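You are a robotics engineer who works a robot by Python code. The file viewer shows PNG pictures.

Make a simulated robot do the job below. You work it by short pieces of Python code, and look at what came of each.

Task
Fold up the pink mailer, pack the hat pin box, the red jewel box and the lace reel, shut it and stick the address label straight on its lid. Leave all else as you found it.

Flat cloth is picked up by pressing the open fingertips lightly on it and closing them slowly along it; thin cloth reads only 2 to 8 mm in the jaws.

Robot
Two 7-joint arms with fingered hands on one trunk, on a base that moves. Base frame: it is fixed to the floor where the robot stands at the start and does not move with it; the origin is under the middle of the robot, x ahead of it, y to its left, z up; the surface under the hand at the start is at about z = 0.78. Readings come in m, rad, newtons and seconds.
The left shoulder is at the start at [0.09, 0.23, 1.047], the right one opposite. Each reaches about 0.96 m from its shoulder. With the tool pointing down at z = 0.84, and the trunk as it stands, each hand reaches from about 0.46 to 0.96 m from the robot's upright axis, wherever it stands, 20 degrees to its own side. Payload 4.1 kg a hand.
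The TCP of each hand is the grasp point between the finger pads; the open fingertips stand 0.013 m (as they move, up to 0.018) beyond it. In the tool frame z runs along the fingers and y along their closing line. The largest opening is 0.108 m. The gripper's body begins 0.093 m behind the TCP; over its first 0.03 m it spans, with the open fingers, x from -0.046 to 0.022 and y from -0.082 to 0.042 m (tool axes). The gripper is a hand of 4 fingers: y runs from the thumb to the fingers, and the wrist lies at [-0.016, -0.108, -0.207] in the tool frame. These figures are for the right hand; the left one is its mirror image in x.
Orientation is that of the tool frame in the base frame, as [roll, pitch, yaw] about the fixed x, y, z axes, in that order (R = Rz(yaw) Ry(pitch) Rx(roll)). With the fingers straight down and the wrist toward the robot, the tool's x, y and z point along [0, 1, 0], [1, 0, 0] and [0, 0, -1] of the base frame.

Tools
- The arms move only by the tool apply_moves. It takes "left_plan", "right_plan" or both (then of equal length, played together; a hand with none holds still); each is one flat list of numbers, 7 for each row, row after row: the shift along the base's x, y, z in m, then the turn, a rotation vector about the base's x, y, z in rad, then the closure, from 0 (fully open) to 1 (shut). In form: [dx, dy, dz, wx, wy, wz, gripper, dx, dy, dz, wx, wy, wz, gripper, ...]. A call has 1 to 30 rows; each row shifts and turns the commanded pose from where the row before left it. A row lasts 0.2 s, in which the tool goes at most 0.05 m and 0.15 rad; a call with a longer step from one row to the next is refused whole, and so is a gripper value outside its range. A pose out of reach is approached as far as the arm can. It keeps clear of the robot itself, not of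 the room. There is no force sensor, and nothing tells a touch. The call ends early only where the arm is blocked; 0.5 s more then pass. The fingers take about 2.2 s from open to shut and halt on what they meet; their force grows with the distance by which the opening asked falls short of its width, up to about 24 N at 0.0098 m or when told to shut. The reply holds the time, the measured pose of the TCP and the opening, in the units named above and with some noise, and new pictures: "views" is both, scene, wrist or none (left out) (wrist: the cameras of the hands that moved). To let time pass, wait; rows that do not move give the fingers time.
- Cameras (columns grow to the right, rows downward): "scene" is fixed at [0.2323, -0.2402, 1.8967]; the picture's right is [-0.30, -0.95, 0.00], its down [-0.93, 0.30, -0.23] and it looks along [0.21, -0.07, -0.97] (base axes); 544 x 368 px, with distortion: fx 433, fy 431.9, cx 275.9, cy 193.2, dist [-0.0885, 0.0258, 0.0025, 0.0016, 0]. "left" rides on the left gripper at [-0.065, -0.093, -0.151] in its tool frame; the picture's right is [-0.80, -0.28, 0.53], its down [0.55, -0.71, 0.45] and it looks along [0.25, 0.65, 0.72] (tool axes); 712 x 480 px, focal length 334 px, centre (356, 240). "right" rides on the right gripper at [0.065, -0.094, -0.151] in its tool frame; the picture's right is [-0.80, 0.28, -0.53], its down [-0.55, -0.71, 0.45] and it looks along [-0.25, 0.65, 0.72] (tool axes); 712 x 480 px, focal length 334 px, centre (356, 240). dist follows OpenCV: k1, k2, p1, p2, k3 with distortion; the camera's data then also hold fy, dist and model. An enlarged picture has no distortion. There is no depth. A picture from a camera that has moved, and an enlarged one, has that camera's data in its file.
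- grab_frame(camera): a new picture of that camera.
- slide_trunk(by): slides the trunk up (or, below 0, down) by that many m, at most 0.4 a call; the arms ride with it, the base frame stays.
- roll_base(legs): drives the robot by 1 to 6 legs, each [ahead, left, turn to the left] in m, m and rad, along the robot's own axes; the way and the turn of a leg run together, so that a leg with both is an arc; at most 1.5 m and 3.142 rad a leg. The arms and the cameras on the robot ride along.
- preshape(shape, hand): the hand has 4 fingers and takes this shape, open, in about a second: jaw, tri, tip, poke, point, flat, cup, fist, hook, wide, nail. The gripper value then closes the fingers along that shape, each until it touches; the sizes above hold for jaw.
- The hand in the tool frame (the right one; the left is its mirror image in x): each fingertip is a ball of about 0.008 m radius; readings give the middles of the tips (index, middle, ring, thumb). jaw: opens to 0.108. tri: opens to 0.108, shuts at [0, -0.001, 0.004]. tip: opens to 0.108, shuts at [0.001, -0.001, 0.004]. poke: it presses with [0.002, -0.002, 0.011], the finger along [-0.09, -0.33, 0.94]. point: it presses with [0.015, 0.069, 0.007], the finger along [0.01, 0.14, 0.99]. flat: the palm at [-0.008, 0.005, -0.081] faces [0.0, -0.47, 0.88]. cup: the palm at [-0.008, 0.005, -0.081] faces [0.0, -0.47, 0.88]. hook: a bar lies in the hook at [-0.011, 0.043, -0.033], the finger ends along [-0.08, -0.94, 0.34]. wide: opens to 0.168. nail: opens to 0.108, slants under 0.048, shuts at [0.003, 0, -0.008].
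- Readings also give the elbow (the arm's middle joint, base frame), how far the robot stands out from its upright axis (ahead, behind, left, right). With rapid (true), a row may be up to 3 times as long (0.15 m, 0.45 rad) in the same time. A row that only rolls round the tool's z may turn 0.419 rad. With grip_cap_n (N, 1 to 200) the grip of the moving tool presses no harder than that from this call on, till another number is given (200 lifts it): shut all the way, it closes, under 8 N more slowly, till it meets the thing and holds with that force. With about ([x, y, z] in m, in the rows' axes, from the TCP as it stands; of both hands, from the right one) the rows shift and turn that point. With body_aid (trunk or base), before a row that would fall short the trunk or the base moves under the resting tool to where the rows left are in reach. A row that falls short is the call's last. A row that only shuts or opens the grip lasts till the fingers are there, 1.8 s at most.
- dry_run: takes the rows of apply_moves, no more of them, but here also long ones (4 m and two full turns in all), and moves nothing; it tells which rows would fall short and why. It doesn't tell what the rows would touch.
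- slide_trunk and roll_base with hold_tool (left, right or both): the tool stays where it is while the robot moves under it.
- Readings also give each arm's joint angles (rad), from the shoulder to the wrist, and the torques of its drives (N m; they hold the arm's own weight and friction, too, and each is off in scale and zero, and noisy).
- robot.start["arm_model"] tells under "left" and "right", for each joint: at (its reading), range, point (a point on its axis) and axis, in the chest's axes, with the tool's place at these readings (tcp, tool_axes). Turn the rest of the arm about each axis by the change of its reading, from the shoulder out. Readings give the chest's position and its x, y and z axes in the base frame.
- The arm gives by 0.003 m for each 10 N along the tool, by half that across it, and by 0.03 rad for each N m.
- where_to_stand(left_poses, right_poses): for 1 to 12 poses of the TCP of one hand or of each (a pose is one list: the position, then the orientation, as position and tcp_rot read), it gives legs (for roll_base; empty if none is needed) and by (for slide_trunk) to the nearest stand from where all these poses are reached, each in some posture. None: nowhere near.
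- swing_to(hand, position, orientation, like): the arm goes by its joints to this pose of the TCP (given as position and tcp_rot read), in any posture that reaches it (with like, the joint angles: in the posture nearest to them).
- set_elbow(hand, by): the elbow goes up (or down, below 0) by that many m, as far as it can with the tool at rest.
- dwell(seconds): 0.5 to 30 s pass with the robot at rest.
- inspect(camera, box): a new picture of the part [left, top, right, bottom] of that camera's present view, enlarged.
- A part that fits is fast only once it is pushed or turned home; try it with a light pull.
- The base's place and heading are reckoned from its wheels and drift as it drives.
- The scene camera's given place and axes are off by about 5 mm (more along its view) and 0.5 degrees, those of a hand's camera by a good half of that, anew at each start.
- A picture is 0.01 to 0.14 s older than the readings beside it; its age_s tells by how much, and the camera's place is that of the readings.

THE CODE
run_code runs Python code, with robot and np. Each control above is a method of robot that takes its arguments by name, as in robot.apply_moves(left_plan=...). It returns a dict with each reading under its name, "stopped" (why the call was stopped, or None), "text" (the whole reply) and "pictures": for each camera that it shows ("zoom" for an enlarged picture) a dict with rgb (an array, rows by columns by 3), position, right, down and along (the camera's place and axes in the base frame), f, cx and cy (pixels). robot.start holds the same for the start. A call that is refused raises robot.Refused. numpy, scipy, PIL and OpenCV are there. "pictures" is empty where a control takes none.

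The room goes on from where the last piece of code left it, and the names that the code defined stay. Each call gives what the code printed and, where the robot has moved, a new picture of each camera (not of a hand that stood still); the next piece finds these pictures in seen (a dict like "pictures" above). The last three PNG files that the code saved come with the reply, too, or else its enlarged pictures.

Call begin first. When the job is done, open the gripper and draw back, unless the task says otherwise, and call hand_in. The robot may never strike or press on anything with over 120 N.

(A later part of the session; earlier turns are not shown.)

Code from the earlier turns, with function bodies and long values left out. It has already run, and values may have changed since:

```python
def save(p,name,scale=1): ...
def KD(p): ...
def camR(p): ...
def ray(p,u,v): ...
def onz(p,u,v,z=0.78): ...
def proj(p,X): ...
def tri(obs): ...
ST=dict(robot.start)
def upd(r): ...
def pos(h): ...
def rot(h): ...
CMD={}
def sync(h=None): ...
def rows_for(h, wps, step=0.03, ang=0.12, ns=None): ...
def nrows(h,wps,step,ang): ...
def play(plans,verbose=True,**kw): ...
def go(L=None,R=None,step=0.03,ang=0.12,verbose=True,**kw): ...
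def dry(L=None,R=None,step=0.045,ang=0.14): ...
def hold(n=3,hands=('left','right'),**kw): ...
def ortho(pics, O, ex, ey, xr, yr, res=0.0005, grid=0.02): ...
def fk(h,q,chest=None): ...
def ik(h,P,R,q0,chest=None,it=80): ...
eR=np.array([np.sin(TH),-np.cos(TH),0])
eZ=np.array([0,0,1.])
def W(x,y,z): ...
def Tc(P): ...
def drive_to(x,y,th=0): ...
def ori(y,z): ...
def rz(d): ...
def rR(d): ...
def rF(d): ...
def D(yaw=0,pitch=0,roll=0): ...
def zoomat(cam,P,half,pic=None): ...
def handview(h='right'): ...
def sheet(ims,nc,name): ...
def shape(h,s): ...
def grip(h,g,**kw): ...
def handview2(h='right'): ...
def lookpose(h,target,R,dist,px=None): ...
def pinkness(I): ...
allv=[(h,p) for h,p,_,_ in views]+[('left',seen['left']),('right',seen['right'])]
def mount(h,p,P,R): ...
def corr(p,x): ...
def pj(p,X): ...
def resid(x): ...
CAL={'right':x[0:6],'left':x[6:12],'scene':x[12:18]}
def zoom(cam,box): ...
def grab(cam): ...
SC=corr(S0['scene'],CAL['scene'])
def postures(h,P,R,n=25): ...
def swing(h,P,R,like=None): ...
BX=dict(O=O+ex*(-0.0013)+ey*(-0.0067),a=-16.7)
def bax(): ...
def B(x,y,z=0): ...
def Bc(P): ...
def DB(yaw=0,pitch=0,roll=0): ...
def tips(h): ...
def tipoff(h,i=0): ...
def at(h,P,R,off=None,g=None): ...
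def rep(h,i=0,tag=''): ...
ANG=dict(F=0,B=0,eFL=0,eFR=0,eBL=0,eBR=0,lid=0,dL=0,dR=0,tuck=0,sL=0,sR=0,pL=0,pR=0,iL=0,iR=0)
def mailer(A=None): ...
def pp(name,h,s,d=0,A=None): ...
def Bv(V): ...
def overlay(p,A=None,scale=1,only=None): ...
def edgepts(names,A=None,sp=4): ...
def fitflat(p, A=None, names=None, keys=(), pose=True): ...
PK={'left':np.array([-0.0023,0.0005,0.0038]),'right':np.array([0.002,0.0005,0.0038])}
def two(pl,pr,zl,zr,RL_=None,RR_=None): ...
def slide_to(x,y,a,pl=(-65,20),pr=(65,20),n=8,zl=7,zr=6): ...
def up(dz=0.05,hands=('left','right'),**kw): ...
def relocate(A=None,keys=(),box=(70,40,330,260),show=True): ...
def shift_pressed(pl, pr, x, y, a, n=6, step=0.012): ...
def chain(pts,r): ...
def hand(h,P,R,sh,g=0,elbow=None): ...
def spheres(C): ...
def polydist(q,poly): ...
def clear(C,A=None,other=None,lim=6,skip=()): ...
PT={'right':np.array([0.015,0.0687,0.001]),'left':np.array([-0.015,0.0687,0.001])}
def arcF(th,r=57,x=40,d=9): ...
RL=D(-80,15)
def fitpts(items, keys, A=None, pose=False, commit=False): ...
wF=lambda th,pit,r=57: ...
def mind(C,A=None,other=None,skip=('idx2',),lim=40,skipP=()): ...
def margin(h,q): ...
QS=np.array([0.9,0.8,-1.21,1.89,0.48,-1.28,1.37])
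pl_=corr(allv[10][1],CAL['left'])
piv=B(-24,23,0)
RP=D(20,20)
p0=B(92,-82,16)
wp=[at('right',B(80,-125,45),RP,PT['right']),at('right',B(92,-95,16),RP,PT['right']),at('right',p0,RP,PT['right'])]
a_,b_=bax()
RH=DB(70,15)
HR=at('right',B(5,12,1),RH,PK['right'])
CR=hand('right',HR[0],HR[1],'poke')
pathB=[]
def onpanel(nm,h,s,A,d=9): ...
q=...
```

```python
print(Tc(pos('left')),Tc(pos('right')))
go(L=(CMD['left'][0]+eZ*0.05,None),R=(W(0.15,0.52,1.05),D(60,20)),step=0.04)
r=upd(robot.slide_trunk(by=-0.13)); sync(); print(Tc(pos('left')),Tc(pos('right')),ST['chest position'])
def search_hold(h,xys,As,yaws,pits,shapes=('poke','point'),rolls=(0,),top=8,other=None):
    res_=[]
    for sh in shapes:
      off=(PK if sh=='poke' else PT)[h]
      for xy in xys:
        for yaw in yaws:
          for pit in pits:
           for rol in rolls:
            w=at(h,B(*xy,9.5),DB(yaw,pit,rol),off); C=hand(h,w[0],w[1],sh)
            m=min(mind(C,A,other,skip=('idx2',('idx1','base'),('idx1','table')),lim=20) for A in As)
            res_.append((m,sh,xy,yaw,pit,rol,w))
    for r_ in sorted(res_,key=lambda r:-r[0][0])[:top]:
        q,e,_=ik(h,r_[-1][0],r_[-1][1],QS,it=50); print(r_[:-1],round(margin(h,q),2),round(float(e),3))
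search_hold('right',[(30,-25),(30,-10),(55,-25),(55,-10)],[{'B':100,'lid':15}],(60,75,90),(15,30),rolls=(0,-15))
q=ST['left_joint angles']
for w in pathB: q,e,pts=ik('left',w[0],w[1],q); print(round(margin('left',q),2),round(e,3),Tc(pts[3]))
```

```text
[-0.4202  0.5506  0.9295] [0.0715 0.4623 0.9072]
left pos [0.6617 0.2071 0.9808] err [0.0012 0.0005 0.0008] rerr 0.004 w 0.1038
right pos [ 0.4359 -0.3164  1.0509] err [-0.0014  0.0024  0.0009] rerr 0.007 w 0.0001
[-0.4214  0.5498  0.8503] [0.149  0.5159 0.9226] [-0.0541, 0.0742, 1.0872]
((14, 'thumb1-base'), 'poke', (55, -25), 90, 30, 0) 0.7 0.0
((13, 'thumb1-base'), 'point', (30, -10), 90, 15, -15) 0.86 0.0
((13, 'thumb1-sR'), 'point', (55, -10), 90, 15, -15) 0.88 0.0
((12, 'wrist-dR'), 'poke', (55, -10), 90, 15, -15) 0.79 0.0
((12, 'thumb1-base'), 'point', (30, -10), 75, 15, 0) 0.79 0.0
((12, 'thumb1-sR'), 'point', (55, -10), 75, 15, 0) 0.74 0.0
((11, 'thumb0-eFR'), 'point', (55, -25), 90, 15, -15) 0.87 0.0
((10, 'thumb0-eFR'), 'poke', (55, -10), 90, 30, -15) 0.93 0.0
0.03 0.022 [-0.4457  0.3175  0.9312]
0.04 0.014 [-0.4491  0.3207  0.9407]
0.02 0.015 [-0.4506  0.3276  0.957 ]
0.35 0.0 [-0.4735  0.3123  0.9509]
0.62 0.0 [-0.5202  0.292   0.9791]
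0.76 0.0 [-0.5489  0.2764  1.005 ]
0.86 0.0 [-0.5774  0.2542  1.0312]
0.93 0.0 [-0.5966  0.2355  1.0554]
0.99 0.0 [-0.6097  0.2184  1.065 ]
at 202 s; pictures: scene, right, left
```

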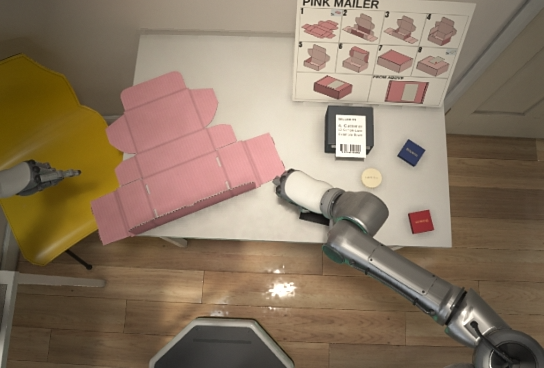

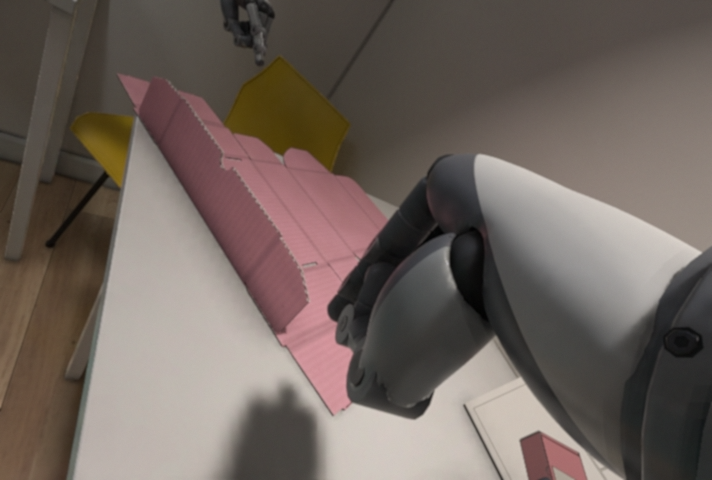

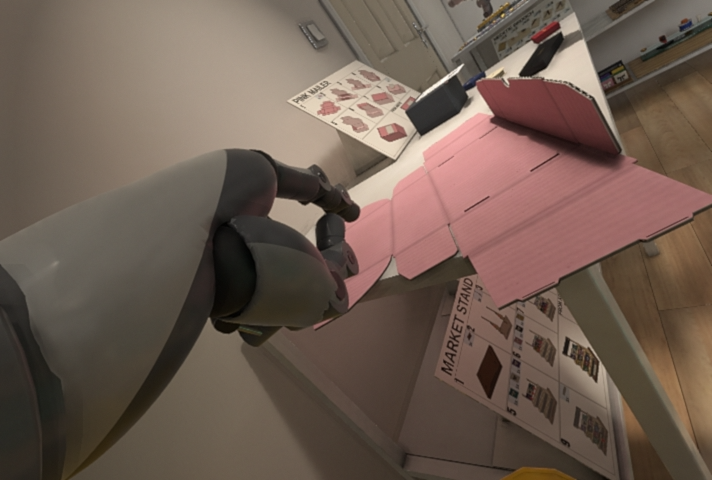

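```python
RH=DB(88,30); HR=at('right',B(45,-22,1),RH,PK['right']); CR=hand('right',HR[0],HR[1],'poke'); HR0=at('right',B(50,-22,100),RH,PK['right'])
print(dry(R=[HR0,HR])[:60], clear(CR,{'B':100,'lid':15}))
pathB=[]; q=ST['left_joint angles']
for th,yaw,pit in ((-8,-74,52),(0,-74,52),(15,-78,52),(30,-86,50),(45,-96,45),(60,-100,40),(75,-102,35),(90,-104,30),(105,-106,28)):
    w=at('left',onpanel('dL',76,42,{'B':th}),DB(yaw,pit),PT['left']); pathB.append(w); q,e,pts=ik('left',w[0],w[1],q)
    print(th,round(margin('left',q),2),round(e,4),clear(hand('left',w[0],w[1],'point'),{'B':max(th,0)},CR))
pre=[at('left',B(-215,205,30),DB(-74,52),PT['left']),at('left',B(-190,210,-28),DB(-74,52),PT['left'])]
for w in pre: print(clear(hand('left',w[0],w[1],'point')))
t=dry(L=pre+pathB); print(t[:300])
if t.startswith('every'):
    go(R=HR0); go(R=at('right',B(45,-22,20),RH,PK['right'])); go(R=HR,step=0.006); rep('right')
    go(L=pre+pathB[:1],step=0.02); go(L=pathB[1:5],step=0.01); rep('left'); rep('right')
    overlay(grab('left'),{'B':45}).save('a.png')
```

```text
every row is in reach
right fingertips at the last pose, as  {'idx2-table': -6, 'idx2-base': -8, 'idx1-base': 6, 'thumb1-base': 5}
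-8 0.76 0.0 {}
0 0.79 0.0 {'idx1-dL': -6, 'idx2-dL': -2, 'idx0-dL': 5}
15 0.79 0.0 {'idx1-dL': -6, 'idx2-dL': -2, 'idx0-dL': 5}
30 0.71 0.0 {'idx1-dL': -5, 'idx2-dL': -2, 'idx0-dL': 5}
45 0.62 0.0 {'idx1-dL': -3, 'idx2-dL': -1, 'idx0-dL': 4}
60 0.77 0.0 {'idx1-dL': -1, 'idx2-dL': 0, 'idx0-dL': 4}
75 0.86 0.0 {'idx2-dL': 0, 'idx1-dL': 1}
90 0.93 0.0 {'idx2-dL': 0, 'idx1-dL': 2}
105 0.99 0.0 {'idx2-dL': 0, 'idx1-dL': 4}
{}
{}
every row is in reach
left fingertips at the last pose, as now bent (base frame): [[0.594, 0.049, 0.928], [0.639, 0.137, 0.947], [0.656, 0.139, 0.952], [0.607, 0.091, 0.938]]
right pos [ 0.5485 -0.1464  0.8825] err [ 0.0013 -0.0002 -0.0015] rerr 0.004 w 0.0001
right pos [ 0.5498 -0.1416  0.8023] err [ 0.003  -0.0003 -0.0017] rerr 0.002 w 0.0001
right pos [ 0.5489 -0.1437  0.7902] err [ 0.0021 -0.0024  0.0052] rerr 0.007 w 0.0001
 [ 45.3 -20.3   7.7] [ 2.1 -2.4  5.2] [0.0023, 0.0032, 0.0036] [20.28, 4.95, 3.26, 1.02, -1.91, 0.21, -0.08]
left pos [0.769  0.1065 0.699 ] err [ 0.0017 -0.0004 -0.0002] rerr 0.002 w 0.1038
left pos [0.7522 0.1088 0.8327] err [0.0017 0.0012 0.0001] rerr 0.009 w 0.1038
 [-142.7  182.3   97.7] [1.7 1.2 0.1] [-0.0153, 0.0656, -0.0001] [19.13, 9.3, 5.53, -3.45, 1.34, 1.41, 0.25]
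 [ 44.7 -19.6   7.5] [ 2.6 -1.8  5.5] [0.0021, 0.003, 0.0041] [20.39, 4.52, 3.34, 2.17, -1.36, 0.08, 0.02]
at 214 s; pictures: scene, right, left, a.png
```

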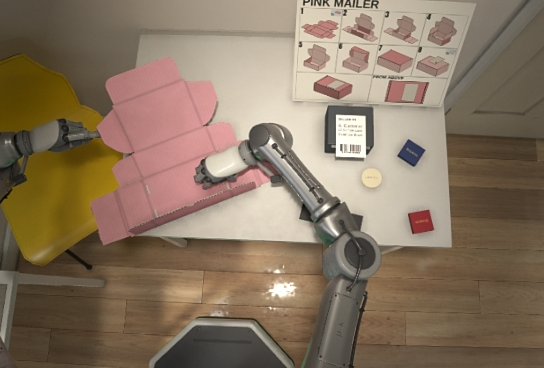

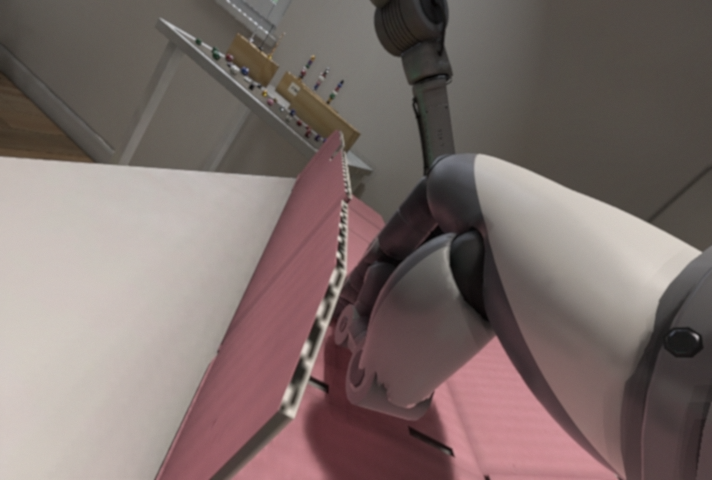

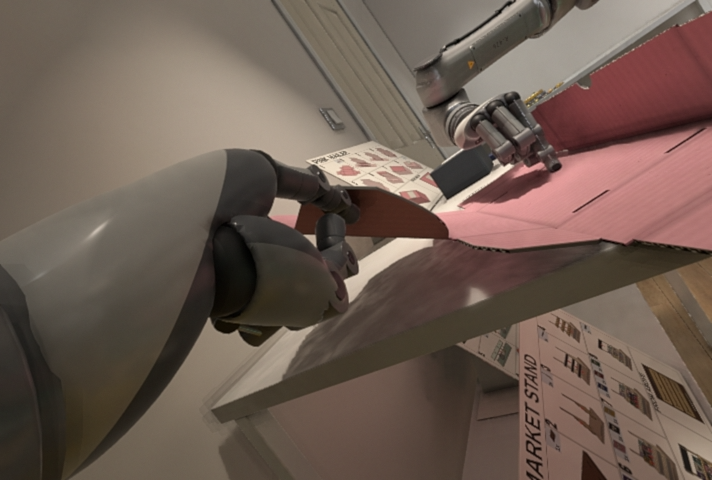

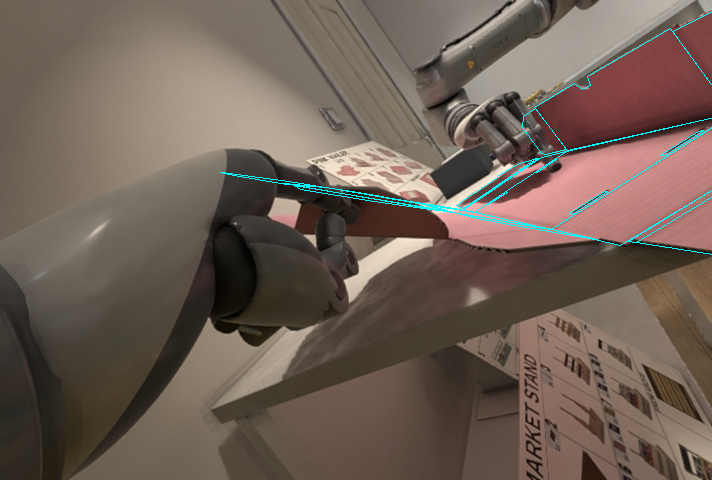

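```python
p2_=[]; q=ST['left_joint angles']
for th,yaw,pit,x,s in ((52,-100,43,-125,142),(62,-104,40,-108,132),(74,-108,35,-90,120),(86,-110,32,-80,108),(96,-112,30,-75,100)):
    w=at('left',onpanel('B',x,s,{'B':th}),DB(yaw,pit),PT['left']); p2_.append(w); q,e,pts=ik('left',w[0],w[1],q)
    print(th,round(margin('left',q),2),round(e,4),clear(hand('left',w[0],w[1],'point'),{'B':max(th,0)},CR))
t=dry(L=p2_); print(t[:200])
if t.startswith('every'):
    go(L=p2_,step=0.01); rep('left'); rep('right')
    overlay(grab('left'),{'B':90,'lid':10}).save('a.png')
    overlay(zoom('scene',(70,90,310,260)),{'B':90,'lid':10},1.5).save('b.png')
```

```text
52 0.69 0.0 {'idx1-dL': -3, 'idx2-dL': 0, 'idx0-dL': -3}
62 0.72 0.0 {'idx2-lid': 5, 'idx1-dL': 0, 'idx2-dL': 0, 'idx0-dL': 1}
74 0.76 0.0 {'idx2-lid': 0, 'idx1-lid': 2, 'idx2-dL': 2, 'idx1-dL': 2}
86 0.81 0.0 {'idx2-lid': 0, 'idx1-lid': 3, 'idx1-dL': 5}
96 0.83 0.0 {'idx2-lid': 0, 'idx1-lid': 4}
every row is in reach
left fingertips at the last pose, as now bent (base frame): [[0.628, -0.01, 0.881], [0.681, 0.071, 0.898], [0.698, 0.072, 0.903], [0.644, 0.029, 0.891]]
left pos [0.6587 0.0392 0.8496] err [-0.0001 -0.0003  0.0005] rerr 0.009 w 0.0002
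 [-75.9  67.6 101.6] [-0.1 -0.3  0.5] [-0.0154, 0.0677, 0.0004] [18.15, 7.5, 5.81, -3.03, 1.09, 0.6, 0.09]
 [ 44.3 -19.4   7.4] [ 2.7 -1.4  5.4] [0.0021, 0.003, 0.0041] [20.39, 5.43, 2.96, 2.08, -1.58, -0.13, 0.11]
at 218 s; pictures: scene, left, a.png, b.png
```

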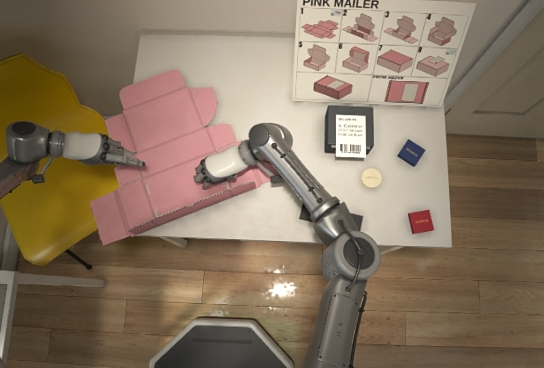

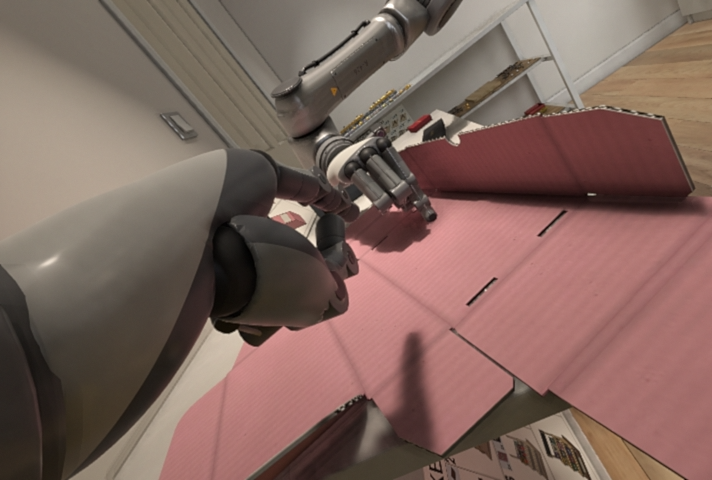

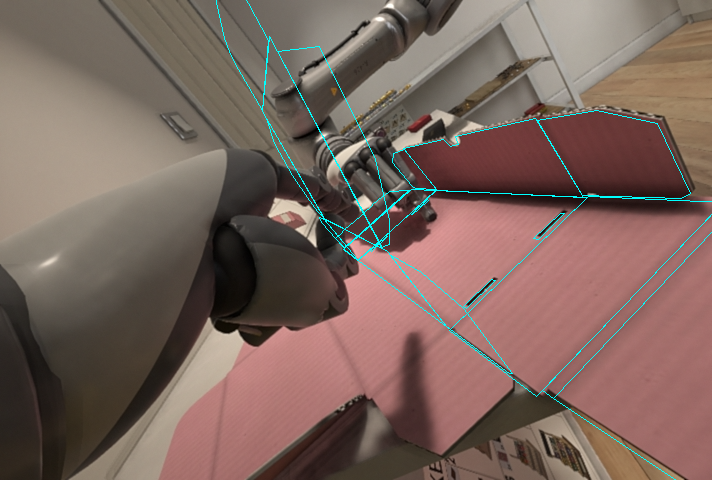

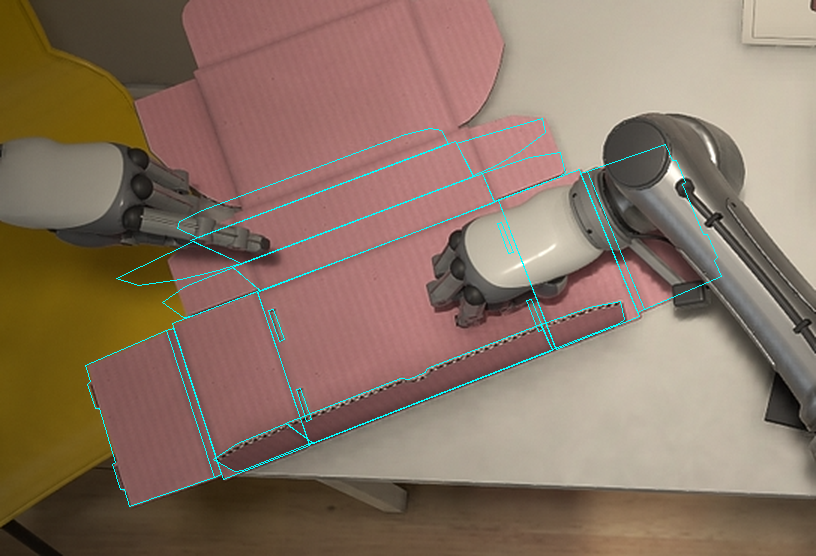

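```python
go(L=at('left',B(-200,120,150),DB(-95,30),PT['left']),step=0.03)
go(L=at('left',B(-230,200,110),DB(-80,40),PT['left']),step=0.03)
pL=grab('left'); overlay(pL,{'dL':30}).save('a.png')
zS=zoom('scene',(70,60,250,220)); overlay(zS,{'dL':30},2).save('b.png')
```

```text
left pos [0.6867 0.1756 0.8979] err [0.0016 0.0005 0.0004] rerr 0.006 w 0.0002
left pos [0.7489 0.2065 0.8472] err [ 0.0005  0.0002 -0.0004] rerr 0.004 w 0.0002
at 220 s; pictures: scene, left, a.png, b.png
```

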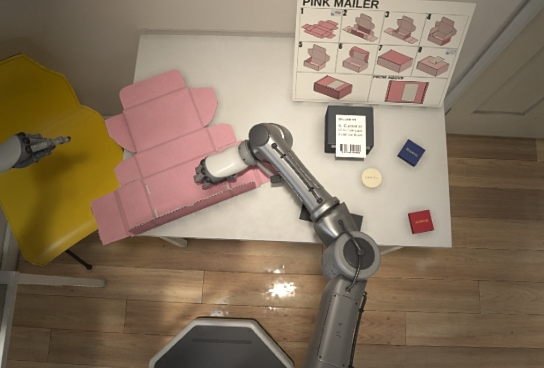

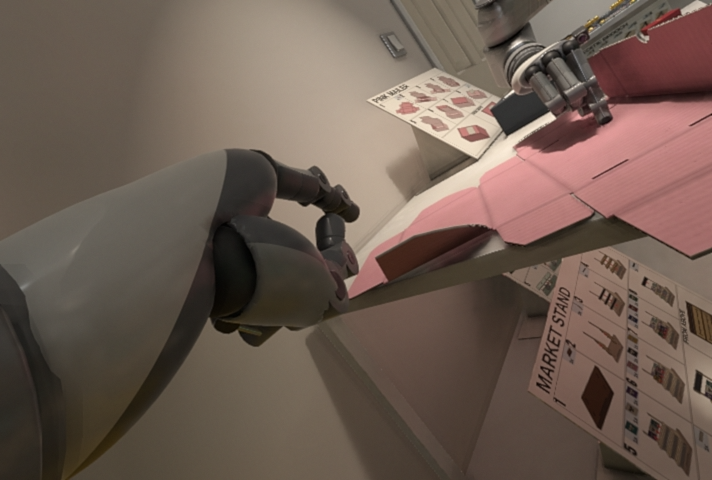

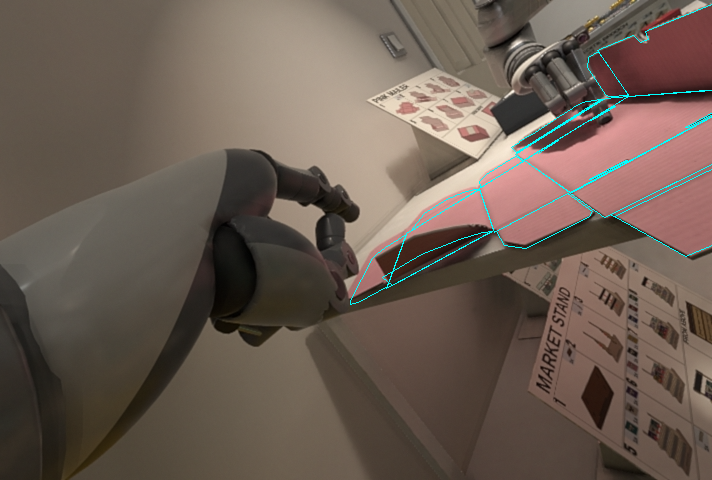

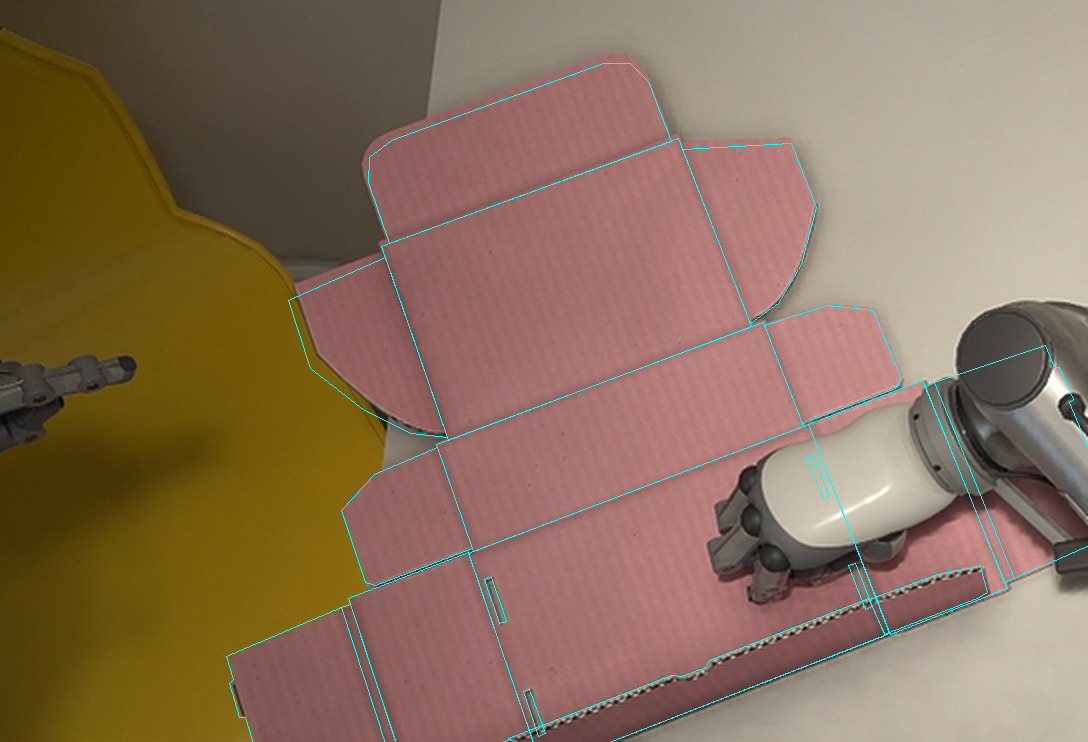

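```python
ANG['dL']=45
up(0.02,('right',))
RH2=DB(70,25)
go(R=at('right',B(30,60,25),RH2,PK['right']),verbose=False); go(R=at('right',B(30,60,-1),RH2,PK['right']),step=0.006); rep('right')
go(R=(CMD['right'][0]-eR*0.042,None),step=0.006); rep('right')
BX['O']=BX['O']-eR*0.03
up(0.025,('right',))
relocate(box=(40,40,330,270)); print(Tc(Bv(pp('lid',-97,60))),Tc(Bv(pp('lid',-97,100))))
```

```text
right pos [ 0.6292 -0.1219  0.7915] err [ 0.0023 -0.0011  0.0083] rerr 0.011 w 0.0001
 [30.6 61.7  7.5] [ 2.3 -1.1  8.3] [0.0028, 0.001, 0.0038] [18.15, 3.08, 0.89, 0.83, -1.87, -0.23, -0.15]
right pos [ 0.6444 -0.0842  0.7886] err [ 0.0032 -0.0029  0.0054] rerr 0.010 w 0.0001
 [-10.3  81.9   5.5] [ 3.2 -2.9  5.4] [0.002, 0.0058, 0.0051] [19.2, 1.71, 1.42, 2.38, -1.14, -0.44, 0.12]
box at [-0.1479  0.5646  0.781 ] 24.14 {}
[[-0.3188  0.7088  0.7822]] [[-0.3351  0.7453  0.7822]]
at 226 s; pictures: scene, right, a.png
```

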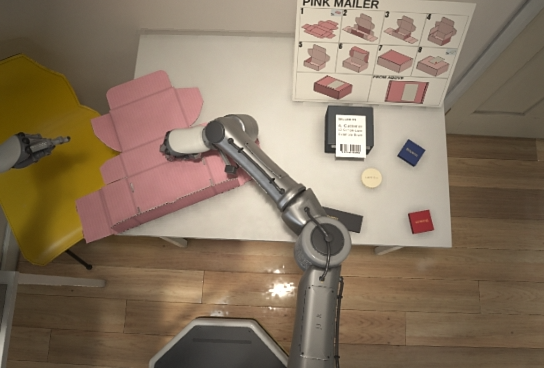

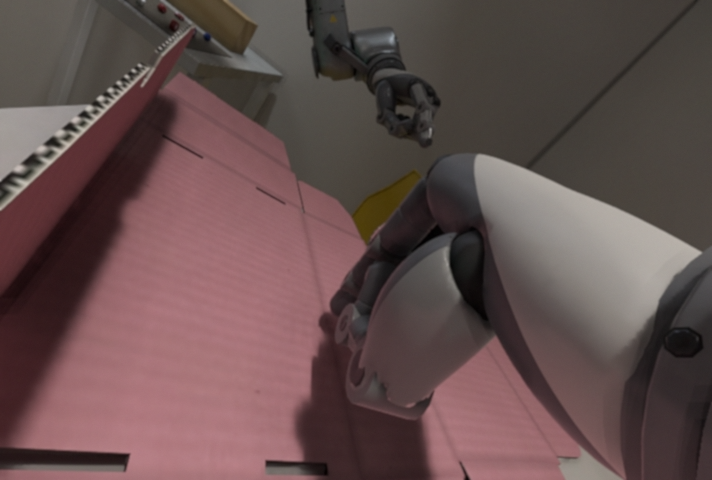

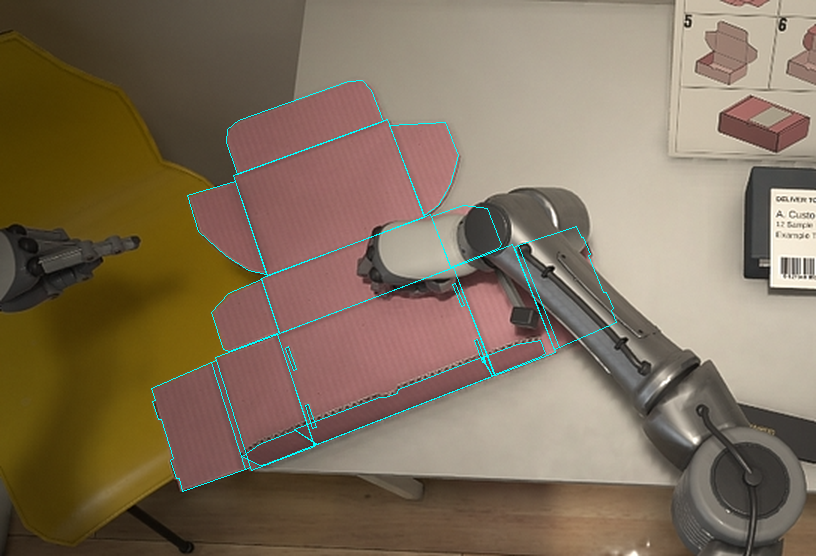

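```python
HR=at('right',B(45,-22,1),RH,PK['right']); CR=hand('right',HR[0],HR[1],'poke')
pB=[]; q=ST['left_joint angles']
for th,yaw,pit,x,s in ((-8,-76,55,-78,152),(0,-76,55,-78,152),(14,-80,55,-78,150),(28,-88,52,-68,140),(42,-98,47,-58,128),(58,-106,42,-52,116),(74,-112,36,-50,104),(88,-116,32,-50,92),(100,-118,30,-50,78),(110,-118,30,-50,62),(122,-116,28,-50,60),(132,-114,26,-50,60)):
    w=at('left',onpanel('B',x,s,{'B':th}),DB(yaw,pit),PT['left']); pB.append(w); q,e,pts=ik('left',w[0],w[1],q)
    print(th,round(margin('left',q),2),round(e,4),clear(hand('left',w[0],w[1],'point'),{'B':max(th,0)},CR),mind(CR,{'B':max(th,0)},skip=('idx2','idx1','thumb1')))
pre=[at('left',B(-215,205,20),DB(-76,55),PT['left']),at('left',B(-160,210,-28),DB(-76,55),PT['left'])]
for w in pre: print(clear(hand('left',w[0],w[1],'point')))
t=dry(L=pre+pB); print(t[:300])
if t.startswith('every'):
    go(R=at('right',B(45,-22,25),RH,PK['right'])); go(R=HR,step=0.006); rep('right')
    go(L=pre+pB[:1],step=0.02); go(L=pB[1:6],step=0.01); rep('left'); rep('right')
    overlay(grab('left'),{'B':52,'lid':15}).save('a.png')
```

```text
-8 0.13 0.016 {} (6, 'thumb2-base')
0 0.26 0.0019 {'idx2-lid': -1, 'idx1-lid': -4, 'idx1-dL': -4, 'idx2-dL': 3, 'idx0-dL': 4} (6, 'thumb2-base')
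14 0.3 0.0001 {'idx2-lid': -1, 'idx1-lid': -4, 'idx1-dL': -4, 'idx2-dL': 3, 'idx0-dL': 4} (6, 'thumb2-base')
28 0.3 0.0 {'idx1-lid': -6, 'idx2-lid': -1, 'idx0-lid': -1, 'idx1-dL': -6, 'idx0-dL': -3} (6, 'thumb2-base')
42 0.09 0.0008 {'idx1-lid': -5, 'idx2-lid': 0, 'idx0-lid': -5, 'idx1-dL': -4, 'idx0-dL': -5} (6, 'thumb2-base')
58 0.29 0.0 {'idx1-lid': 0, 'idx2-lid': 0, 'idx0-lid': 2, 'idx0-dL': 2} (6, 'thumb2-base')
74 0.49 0.0 {'idx2-lid': 0, 'idx1-lid': 2} (6, 'thumb2-base')
88 0.56 0.0 {'idx2-lid': 0, 'idx1-lid': 4} (6, 'thumb2-base')
100 0.59 0.0 {'idx2-B': 2, 'idx2-lid': 0, 'idx1-lid': 5} (6, 'thumb2-base')
110 0.61 0.0 {'idx2-B': 0, 'idx1-B': 6, 'idx2-lid': 4} (6, 'thumb2-base')
122 0.73 0.0 {'idx2-B': 0} (-16, 'palm-lid')
132 0.82 0.0 {'idx2-B': 0} (-19, 'palm-dR')
{}
{}
left hand would fall short: row 5 (row 5: the arm is stretched; short by 0.022 m and 0.0 rad; another posture of the arm reaches the last pose; with body_aid the robot looks for a place from which the rows are in reach)
left fingertips at the last pose, as now bent (base frame): [[0.615, 0.0, 0.833]
at 226 s; pictures: scene
```

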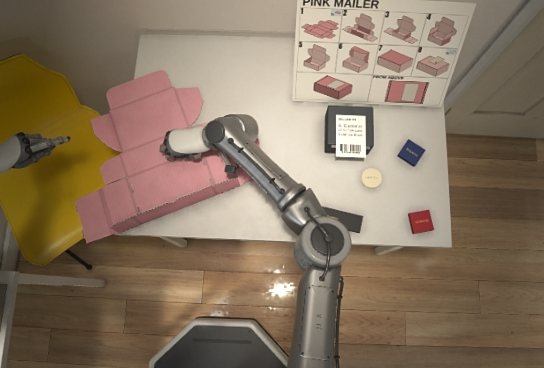

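```python
pB=[]; q=ST['left_joint angles']
for th,yaw,pit,x,s in ((-8,-66,53,-78,150),(0,-66,53,-78,150),(14,-70,53,-78,148),(28,-80,51,-68,138),(42,-92,46,-60,126),(58,-103,41,-52,116),(74,-112,36,-50,104),(88,-116,32,-50,92),(100,-118,30,-50,78),(110,-118,30,-50,62)):
    w=at('left',onpanel('B',x,s,{'B':th}),DB(yaw,pit),PT['left']); pB.append(w); q,e,pts=ik('left',w[0],w[1],q)
    print(th,round(margin('left',q),2),round(e,4),clear(hand('left',w[0],w[1],'point'),{'B':max(th,0)},CR))
pre=[at('left',B(-210,190,25),DB(-66,53),PT['left']),at('left',B(-160,200,-28),DB(-66,53),PT['left'])]
for w in pre: print(clear(hand('left',w[0],w[1],'point')))
t=dry(L=pre+pB); print(t[:200])
if t.startswith('every'):
    go(R=at('right',B(45,-22,25),RH,PK['right'])); go(R=HR,step=0.006); rep('right')
    go(L=pre+pB[:1],step=0.02); go(L=pB[1:6],step=0.01); rep('left'); rep('right')
    overlay(grab('left'),{'B':52,'lid':15}).save('a.png')
```

```text
-8 0.86 0.0 {}
0 0.9 0.0 {'idx2-lid': -1, 'idx1-lid': -5, 'idx1-dL': -5, 'idx2-dL': 3, 'idx0-dL': 2}
14 0.91 0.0 {'idx2-lid': -2, 'idx1-lid': -6, 'idx1-dL': -6, 'idx2-dL': 3, 'idx0-dL': 1}
28 0.8 0.0 {'idx1-lid': -8, 'idx2-lid': -2, 'idx0-lid': -2, 'idx1-dL': -8, 'idx0-dL': -5}
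42 0.62 0.0 {'idx1-lid': -8, 'idx2-lid': -1, 'idx0-lid': -8, 'idx1-dL': -7, 'idx0-dL': -7}
58 0.51 0.0 {'idx1-lid': 0, 'idx2-lid': 0, 'idx0-lid': -1, 'idx1-dL': 5, 'idx0-dL': -1}
74 0.48 0.0 {'idx2-lid': 0, 'idx1-lid': 2}
88 0.56 0.0 {'idx2-lid': 0, 'idx1-lid': 4}
100 0.59 0.0 {'idx2-B': 2, 'idx2-lid': 0, 'idx1-lid': 5}
110 0.61 0.0 {'idx2-B': 0, 'idx1-B': 6, 'idx2-lid': 4}
{}
{}
every row is in reach
left fingertips at the last pose, as now bent (base frame): [[0.635, 0.001, 0.844], [0.698, 0.077, 0.859], [0.715, 0.076, 0.864], [0.657, 0.039, 0.852]]
right pos [ 0.5679 -0.1034  0.8071] err [ 0.0034 -0.0005 -0.0019] rerr 0.006 w 0.0001
right pos [ 0.5676 -0.1056  0.7895] err [ 0.0031 -0.0027  0.0045] rerr 0.010 w 0.0001
 [ 45.8 -18.    6.3] [ 3.1 -2.7  4.5] [0.001, 0.0027, 0.0042] [19.8, 3.13, 2.39, 1.97, -1.54, -0.32, 0.02]
left pos [0.7871 0.0849 0.6966] err [ 0.002   0.0014 -0.0015] rerr 0.005 w 0.0002
left pos [0.7419 0.0587 0.8304] err [ 0.0034  0.0014 -0.0011] rerr 0.003 w 0.0002
 [-54.3 141.9  93.4] [ 3.4  1.4 -1.1] [-0.0154, 0.0677, 0.0004] [19.83, 9.14, 4.19, -3.11, 0.86, 0.99, 0.06]
 [ 46.5 -19.3   7.5] [ 3.1 -0.1  6.7] [0.0023, -0.0006, 0.0034] [19.89, 5.57, 2.03, 1.17, -1.97, -0.38, 0.02]
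at 236 s; pictures: scene, right, left, a.png
```

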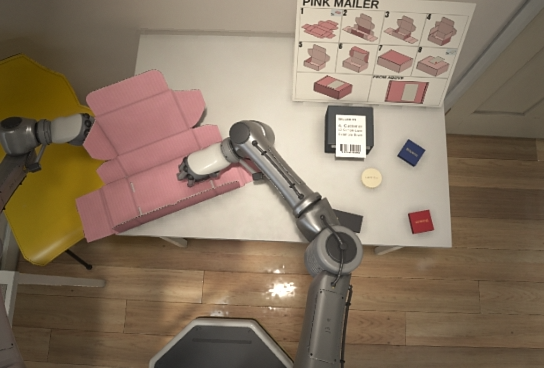

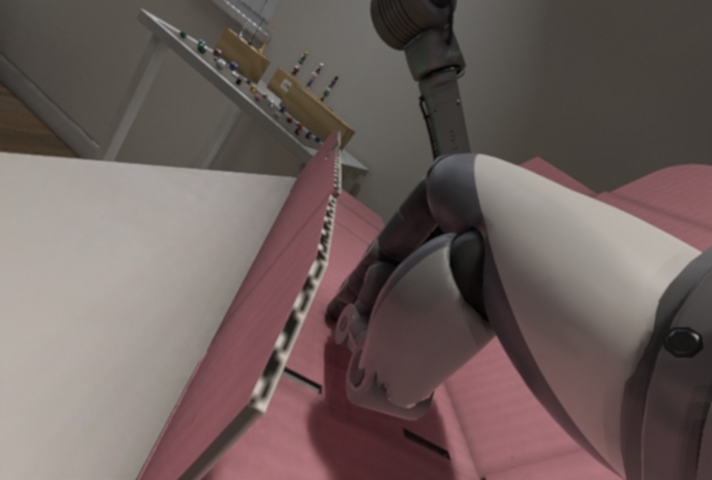

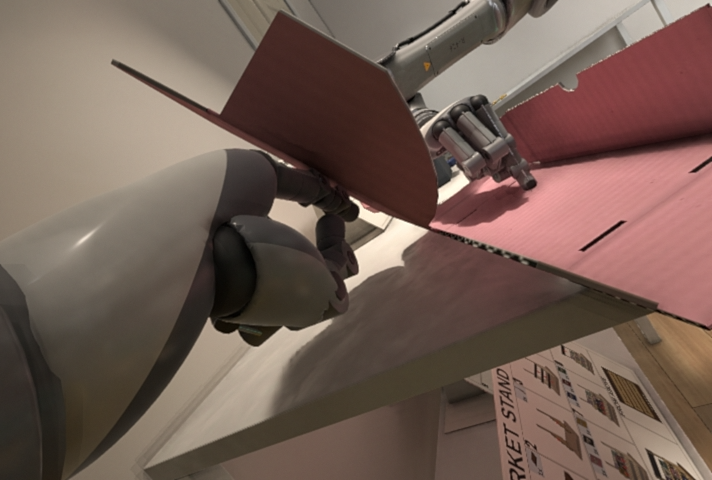

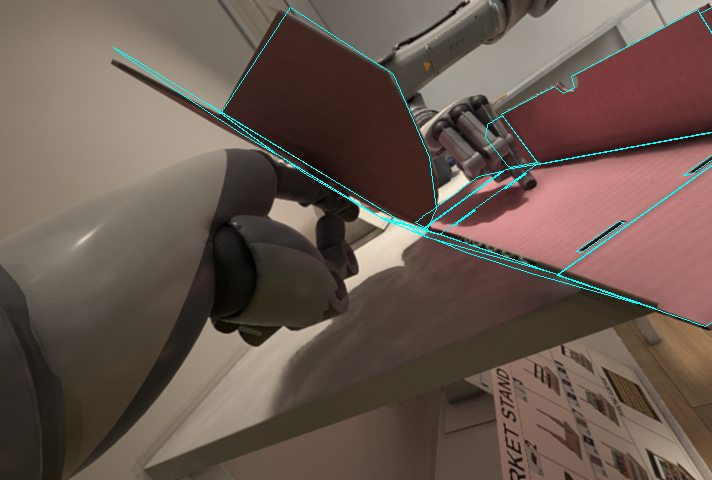

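```python
go(L=pB[6:],step=0.008); rep('left'); rep('right')
pL=grab('left'); overlay(pL,{'B':108}).save('a.png')
overlay(zoom('scene',(70,90,310,260)),{'B':108},1.5).save('b.png')
search_hold('right',[(70,-25),(90,-25),(90,-10),(125,-25),(125,-10)],[{'B':130,'lid':5}],(75,85,95),(15,30,40),rolls=(0,-15))
```

```text
left pos [0.6717 0.0485 0.8135] err [-0.0004 -0.0001  0.0034] rerr 0.014 w 0.0002
 [-50.3  53.2  72.2] [-0.4 -0.1  3.4] [-0.018, 0.0728, -0.0028] [17.05, 6.13, 3.93, -3.21, 0.35, -0.73, -0.2]
 [ 43.4 -18.8   6.1] [ 2.9 -3.   4.8] [0.0017, 0.0048, 0.006] [21.65, 2.3, 3.67, 3.01, -0.75, -0.03, 0.11]
((6, 'idx1-sR'), 'point', (125, -25), 75, 15, 0) 0.67 0.0
((6, 'idx1-sR'), 'point', (125, -25), 75, 15, -15) 0.78 0.0
((6, 'idx1-sR'), 'point', (125, -25), 85, 15, 0) 0.49 0.0
((6, 'idx1-sR'), 'point', (125, -25), 85, 15, -15) 0.89 0.0
((6, 'idx1-sR'), 'point', (125, -25), 95, 15, -15) 0.66 0.0
((6, 'idx1-sR'), 'point', (125, -10), 75, 15, 0) 0.65 0.0
((6, 'idx1-sR'), 'point', (125, -10), 75, 15, -15) 0.8 0.0
((6, 'idx1-sR'), 'point', (125, -10), 85, 15, -15) 0.87 0.0
at 239 s; pictures: scene, left, a.png, b.png
```

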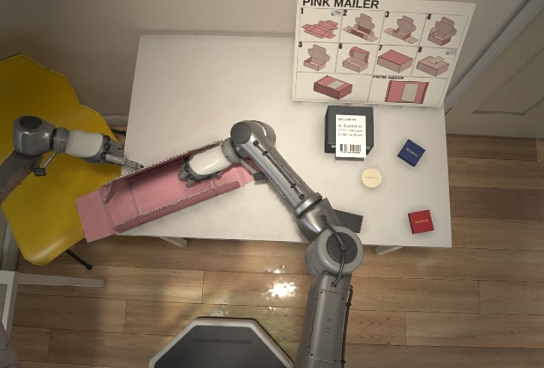

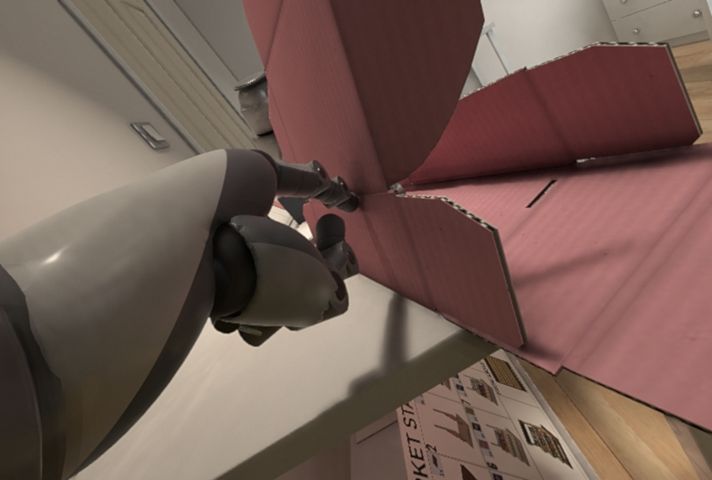

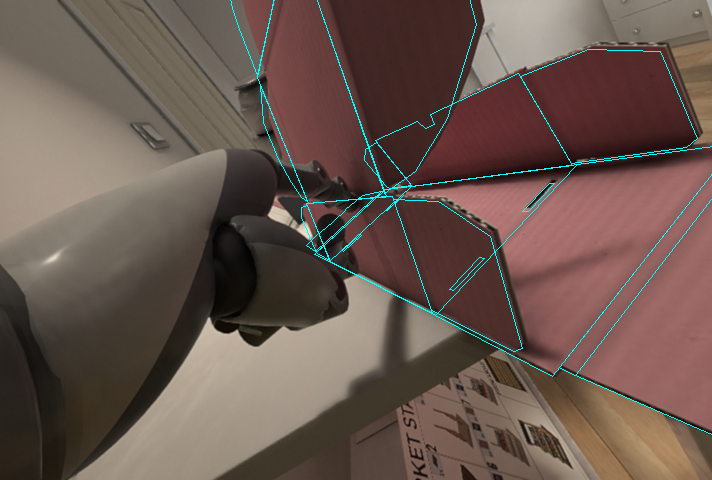

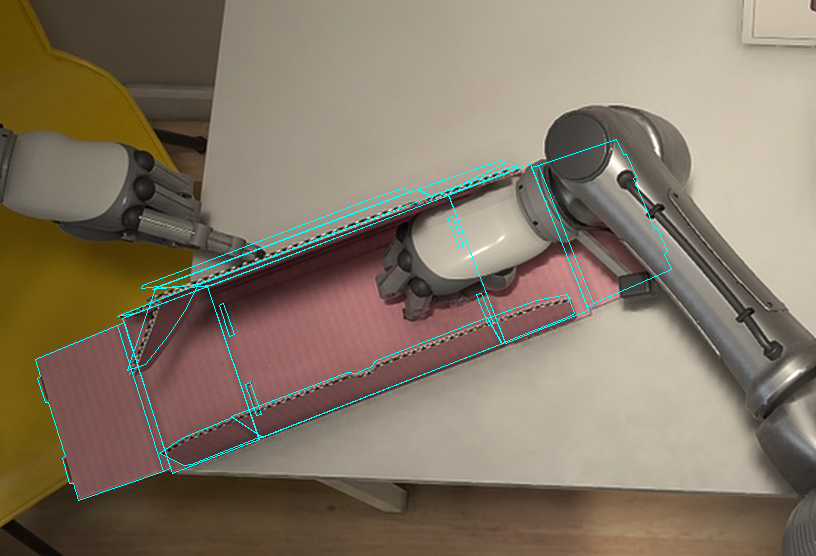

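```python
wB=lambda th,yaw,pit,x=-50,s=58: at('left',onpanel('B',x,s,{'B':th}),DB(yaw,pit),PT['left'])
go(L=[wB(95,-118,30),wB(75,-114,36),wB(55,-110,42)],step=0.01,verbose=False)
pL=grab('left'); overlay(pL,{'B':70}).save('a.png')
for xy in ((70,-28),(95,-28),(95,-15),(120,-28)):
    for yaw,pit,rol in ((88,30,0),(88,42,0),(95,42,-15),(95,30,-15)):
        w=at('right',B(*xy,9.5),DB(yaw,pit,rol),PK['right']); c=clear(hand('right',w[0],w[1],'poke'),{'B':130,'lid':4},lim=5,skip=('idx2','idx1')); print(xy,yaw,pit,rol,c)
```

```text
(70, -28) 88 30 0 {'ring1-lid': 3, 'idx0-lid': 0, 'ring0-lid': -9, 'mid0-lid': -8, 'palm-lid': -12, 'palm-dR': -19, 'thumb0-dR': 4}
(70, -28) 88 42 0 {'thumb0-table': 4, 'ring1-lid': 3, 'idx0-lid': 4, 'ring0-lid': -9, 'mid0-lid': -8, 'palm-lid': 3, 'ring0-dR': -5, 'mid0-dR': -9, 'idx0-dR': 4, 'palm-dR': -18, 'thumb0-sR': 2}
(70, -28) 95 42 -15 {'thumb0-table': 2, 'thumb1-base': 5, 'palm-eFR': 0, 'thumb0-eFR': -1, 'ring0-lid': -7, 'mid0-lid': 4, 'ring0-dR': -9, 'mid0-dR': 3, 'palm-dR': -18, 'thumb0-sR': 0}
(70, -28) 95 30 -15 {'thumb0-eFR': -1, 'ring0-lid': -9, 'mid0-lid': 1, 'palm-lid': -13, 'ring0-dR': 3, 'palm-dR': -19}
(95, -28) 88 30 0 {'ring0-lid': -7, 'ring1-lid': 3, 'mid0-lid': -4, 'idx0-lid': 4, 'ring1-dR': 4, 'idx0-dR': 0, 'ring0-dR': -9, 'mid0-dR': -8, 'palm-dR': -17}
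(95, -28) 88 42 0 {'thumb0-table': 4, 'ring1-lid': 4, 'ring0-lid': 3, 'ring1-dR': 3, 'idx0-dR': 4, 'ring0-dR': -9, 'mid0-dR': -9, 'palm-dR': -18, 'thumb0-sR': 2}
(95, -28) 95 42 -15 {'thumb0-table': 2, 'thumb0-eFR': 5, 'ring0-dR': -9, 'mid0-dR': 3, 'palm-dR': -18, 'thumb1-sR': 5, 'thumb0-sR': 0}
(95, -28) 95 30 -15 {'thumb0-eFR': 3, 'ring0-lid': -2, 'ring0-dR': -9, 'mid0-dR': 1, 'palm-dR': -18}
(95, -15) 88 30 0 {'ring1-B': -1, 'ring0-B': -1, 'ring1-eBR': 0, 'ring2-eBR': 3, 'ring0-lid': -10, 'ring1-lid': -7, 'mid0-lid': -9, 'idx0-lid': 0, 'ring1-dR': -5, 'idx0-dR': -9, 'ring0-dR': -6, 'mid0-dR': -9, 'ring2-dR': 4, 'thumb0-dR': 1, 'palm-dR': -18}
(95, -15) 88 42 0 {'thumb0-table': 4, 'ring1-B': -1, 'ring0-B': 0, 'ring1-eBR': 0, 'ring0-eBR': 2, 'ring0-lid': -4, 'ring1-lid': -4, 'mid0-lid': 1, 'ring1-dR': -6, 'idx0-dR': -5, 'ring0-dR': -9, 'mid0-dR': -9, 'palm-dR': -16, 'thumb0-sR': 2}
(95, -15) 95 42 -15 {'thumb0-table': 2, 'ring1-lid': 0, 'ring0-lid': 0, 'ring0-dR': -9, 'ring1-dR': -2, 'mid0-dR': -7, 'palm-dR': -14, 'thumb1-sR': 5, 'thumb0-sR': 0}
(95, -15) 95 30 -15 {'ring0-lid': -9, 'ring1-lid': -2, 'mid0-lid': -1, 'ring1-dR': 0, 'ring0-dR': -9, 'mid0-dR': -8, 'ring2-dR': 4, 'palm-dR': -18}
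(120, -28) 88 30 0 {'ring1-dR': 3, 'idx0-dR': 0, 'ring0-dR': -9, 'mid0-dR': -8, 'palm-dR': -14}
(120, -28) 88 42 0 {'thumb0-table': 4, 'ring1-dR': 3, 'idx0-dR': 4, 'ring0-dR': -9, 'mid0-dR': -9, 'palm-dR': -10, 'thumb0-sR': 4, 'thumb0-pR': 2, 'thumb0-iR': 2}
(120, -28) 95 42 -15 {'thumb0-table': 2, 'wrist-printer': -1, 'ring0-dR': -9, 'mid0-dR': 3, 'palm-dR': -9, 'thumb1-sR': 5, 'thumb0-sR': 3, 'thumb0-pR': 0, 'thumb0-iR': 0}
(120, -28) 95 30 -15 {'ring0-dR': -9, 'mid0-dR': 1, 'palm-dR': -16}
at 241 s; pictures: scene, left, a.png
```

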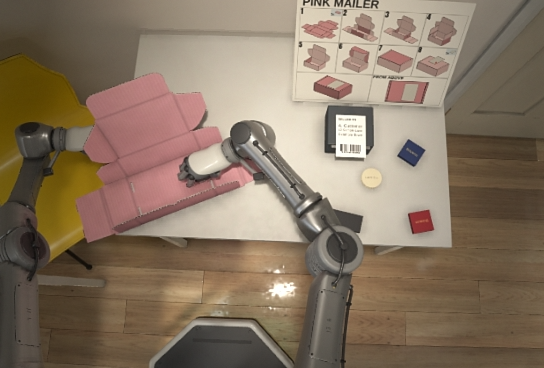

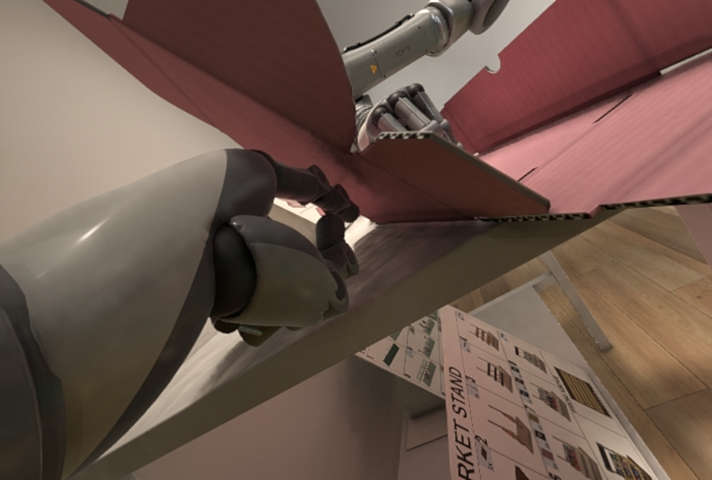

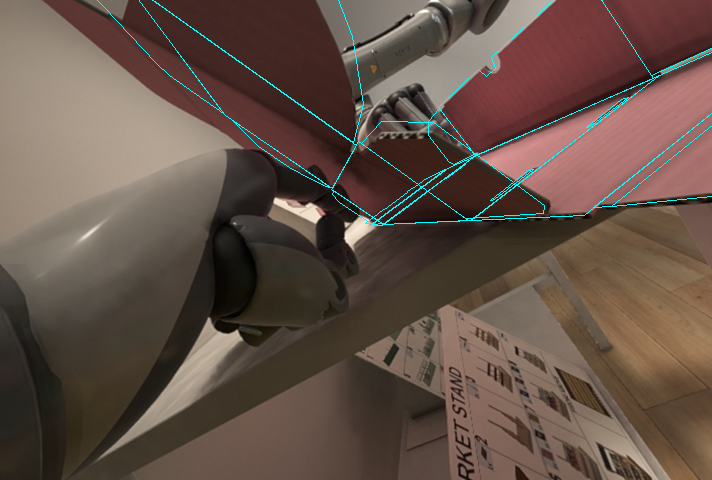

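```python
ANG.update(B=62,lid=-6)
go(R=at('right',B(60,-20,110),RH,PK['right']),step=0.02,verbose=False); shape('right','point')
RH3=DB(80,21); HR=at('right',B(92,-22,1),RH3,PT['right']); CR=hand('right',HR[0],HR[1],'point')
print(clear(CR,{'B':130,'lid':4},skip=('idx2','idx1')))
w0=at('right',B(92,-20,110),RH3,PT['right']); w1=at('right',B(92,-22,20),RH3,PT['right'])
print(dry(R=[w0,w1,HR])[:80])
go(R=[w0,w1]); rep('right'); go(R=HR,step=0.006); rep('right')
go(L=[wB(75,-114,36,-40,62),wB(95,-118,30,-40,61),wB(110,-118,30,-40,59),wB(120,-116,28,-40,57)],step=0.008); rep('left'); rep('right')
pL=grab('left'); overlay(pL,{'B':118,'lid':4}).save('a.png')
```

```text
{'thumb0-table': 4, 'thumb1-table': -1, 'thumb2-table': 0, 'thumb0-sR': 3, 'thumb1-sR': -3, 'thumb2-sR': -2, 'thumb1-pR': 6, 'thumb0-pR': 2, 'thumb0-iR': 2}
every row is in reach
right fingertips at the last pose, as now bent (base frame
right pos [ 0.5764 -0.214   0.7742] err [ 0.0022 -0.0008 -0.0031] rerr 0.006 w 0.1035
 [ 94.7 -21.   17. ] [ 2.2 -0.8 -3.1] [0.0156, 0.067, 0.0004] [28.92, 7.81, 8.32, 2.8, 0.36, -0.05, 0.37]
right pos [ 0.5768 -0.216   0.76  ] err [ 0.0026 -0.0028  0.0017] rerr 0.020 w 0.0
 [ 94.2 -18.8   6.7] [ 2.6 -2.8  1.7] [0.0142, 0.0711, -0.001] [23.75, 4.51, 5.23, 2.76, -0.53, -0.22, 0.13]
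left pos [0.6659 0.0414 0.8044] err [ 0.0023  0.001  -0.0003] rerr 0.002 w 0.0
 [-40.6  51.4  57.2] [ 2.3  1.  -0.3] [-0.0148, 0.0699, -0.0012] [18.15, 7.0, 4.6, -2.52, 0.73, 0.97, 0.05]
 [ 94.  -21.    6.4] [2.  0.1 2.2] [0.0152, 0.0681, -0.001] [23.68, 7.5, 4.43, 0.75, -1.73, 0.34, 0.04]
at 251 s; pictures: scene, right, left, a.png
```

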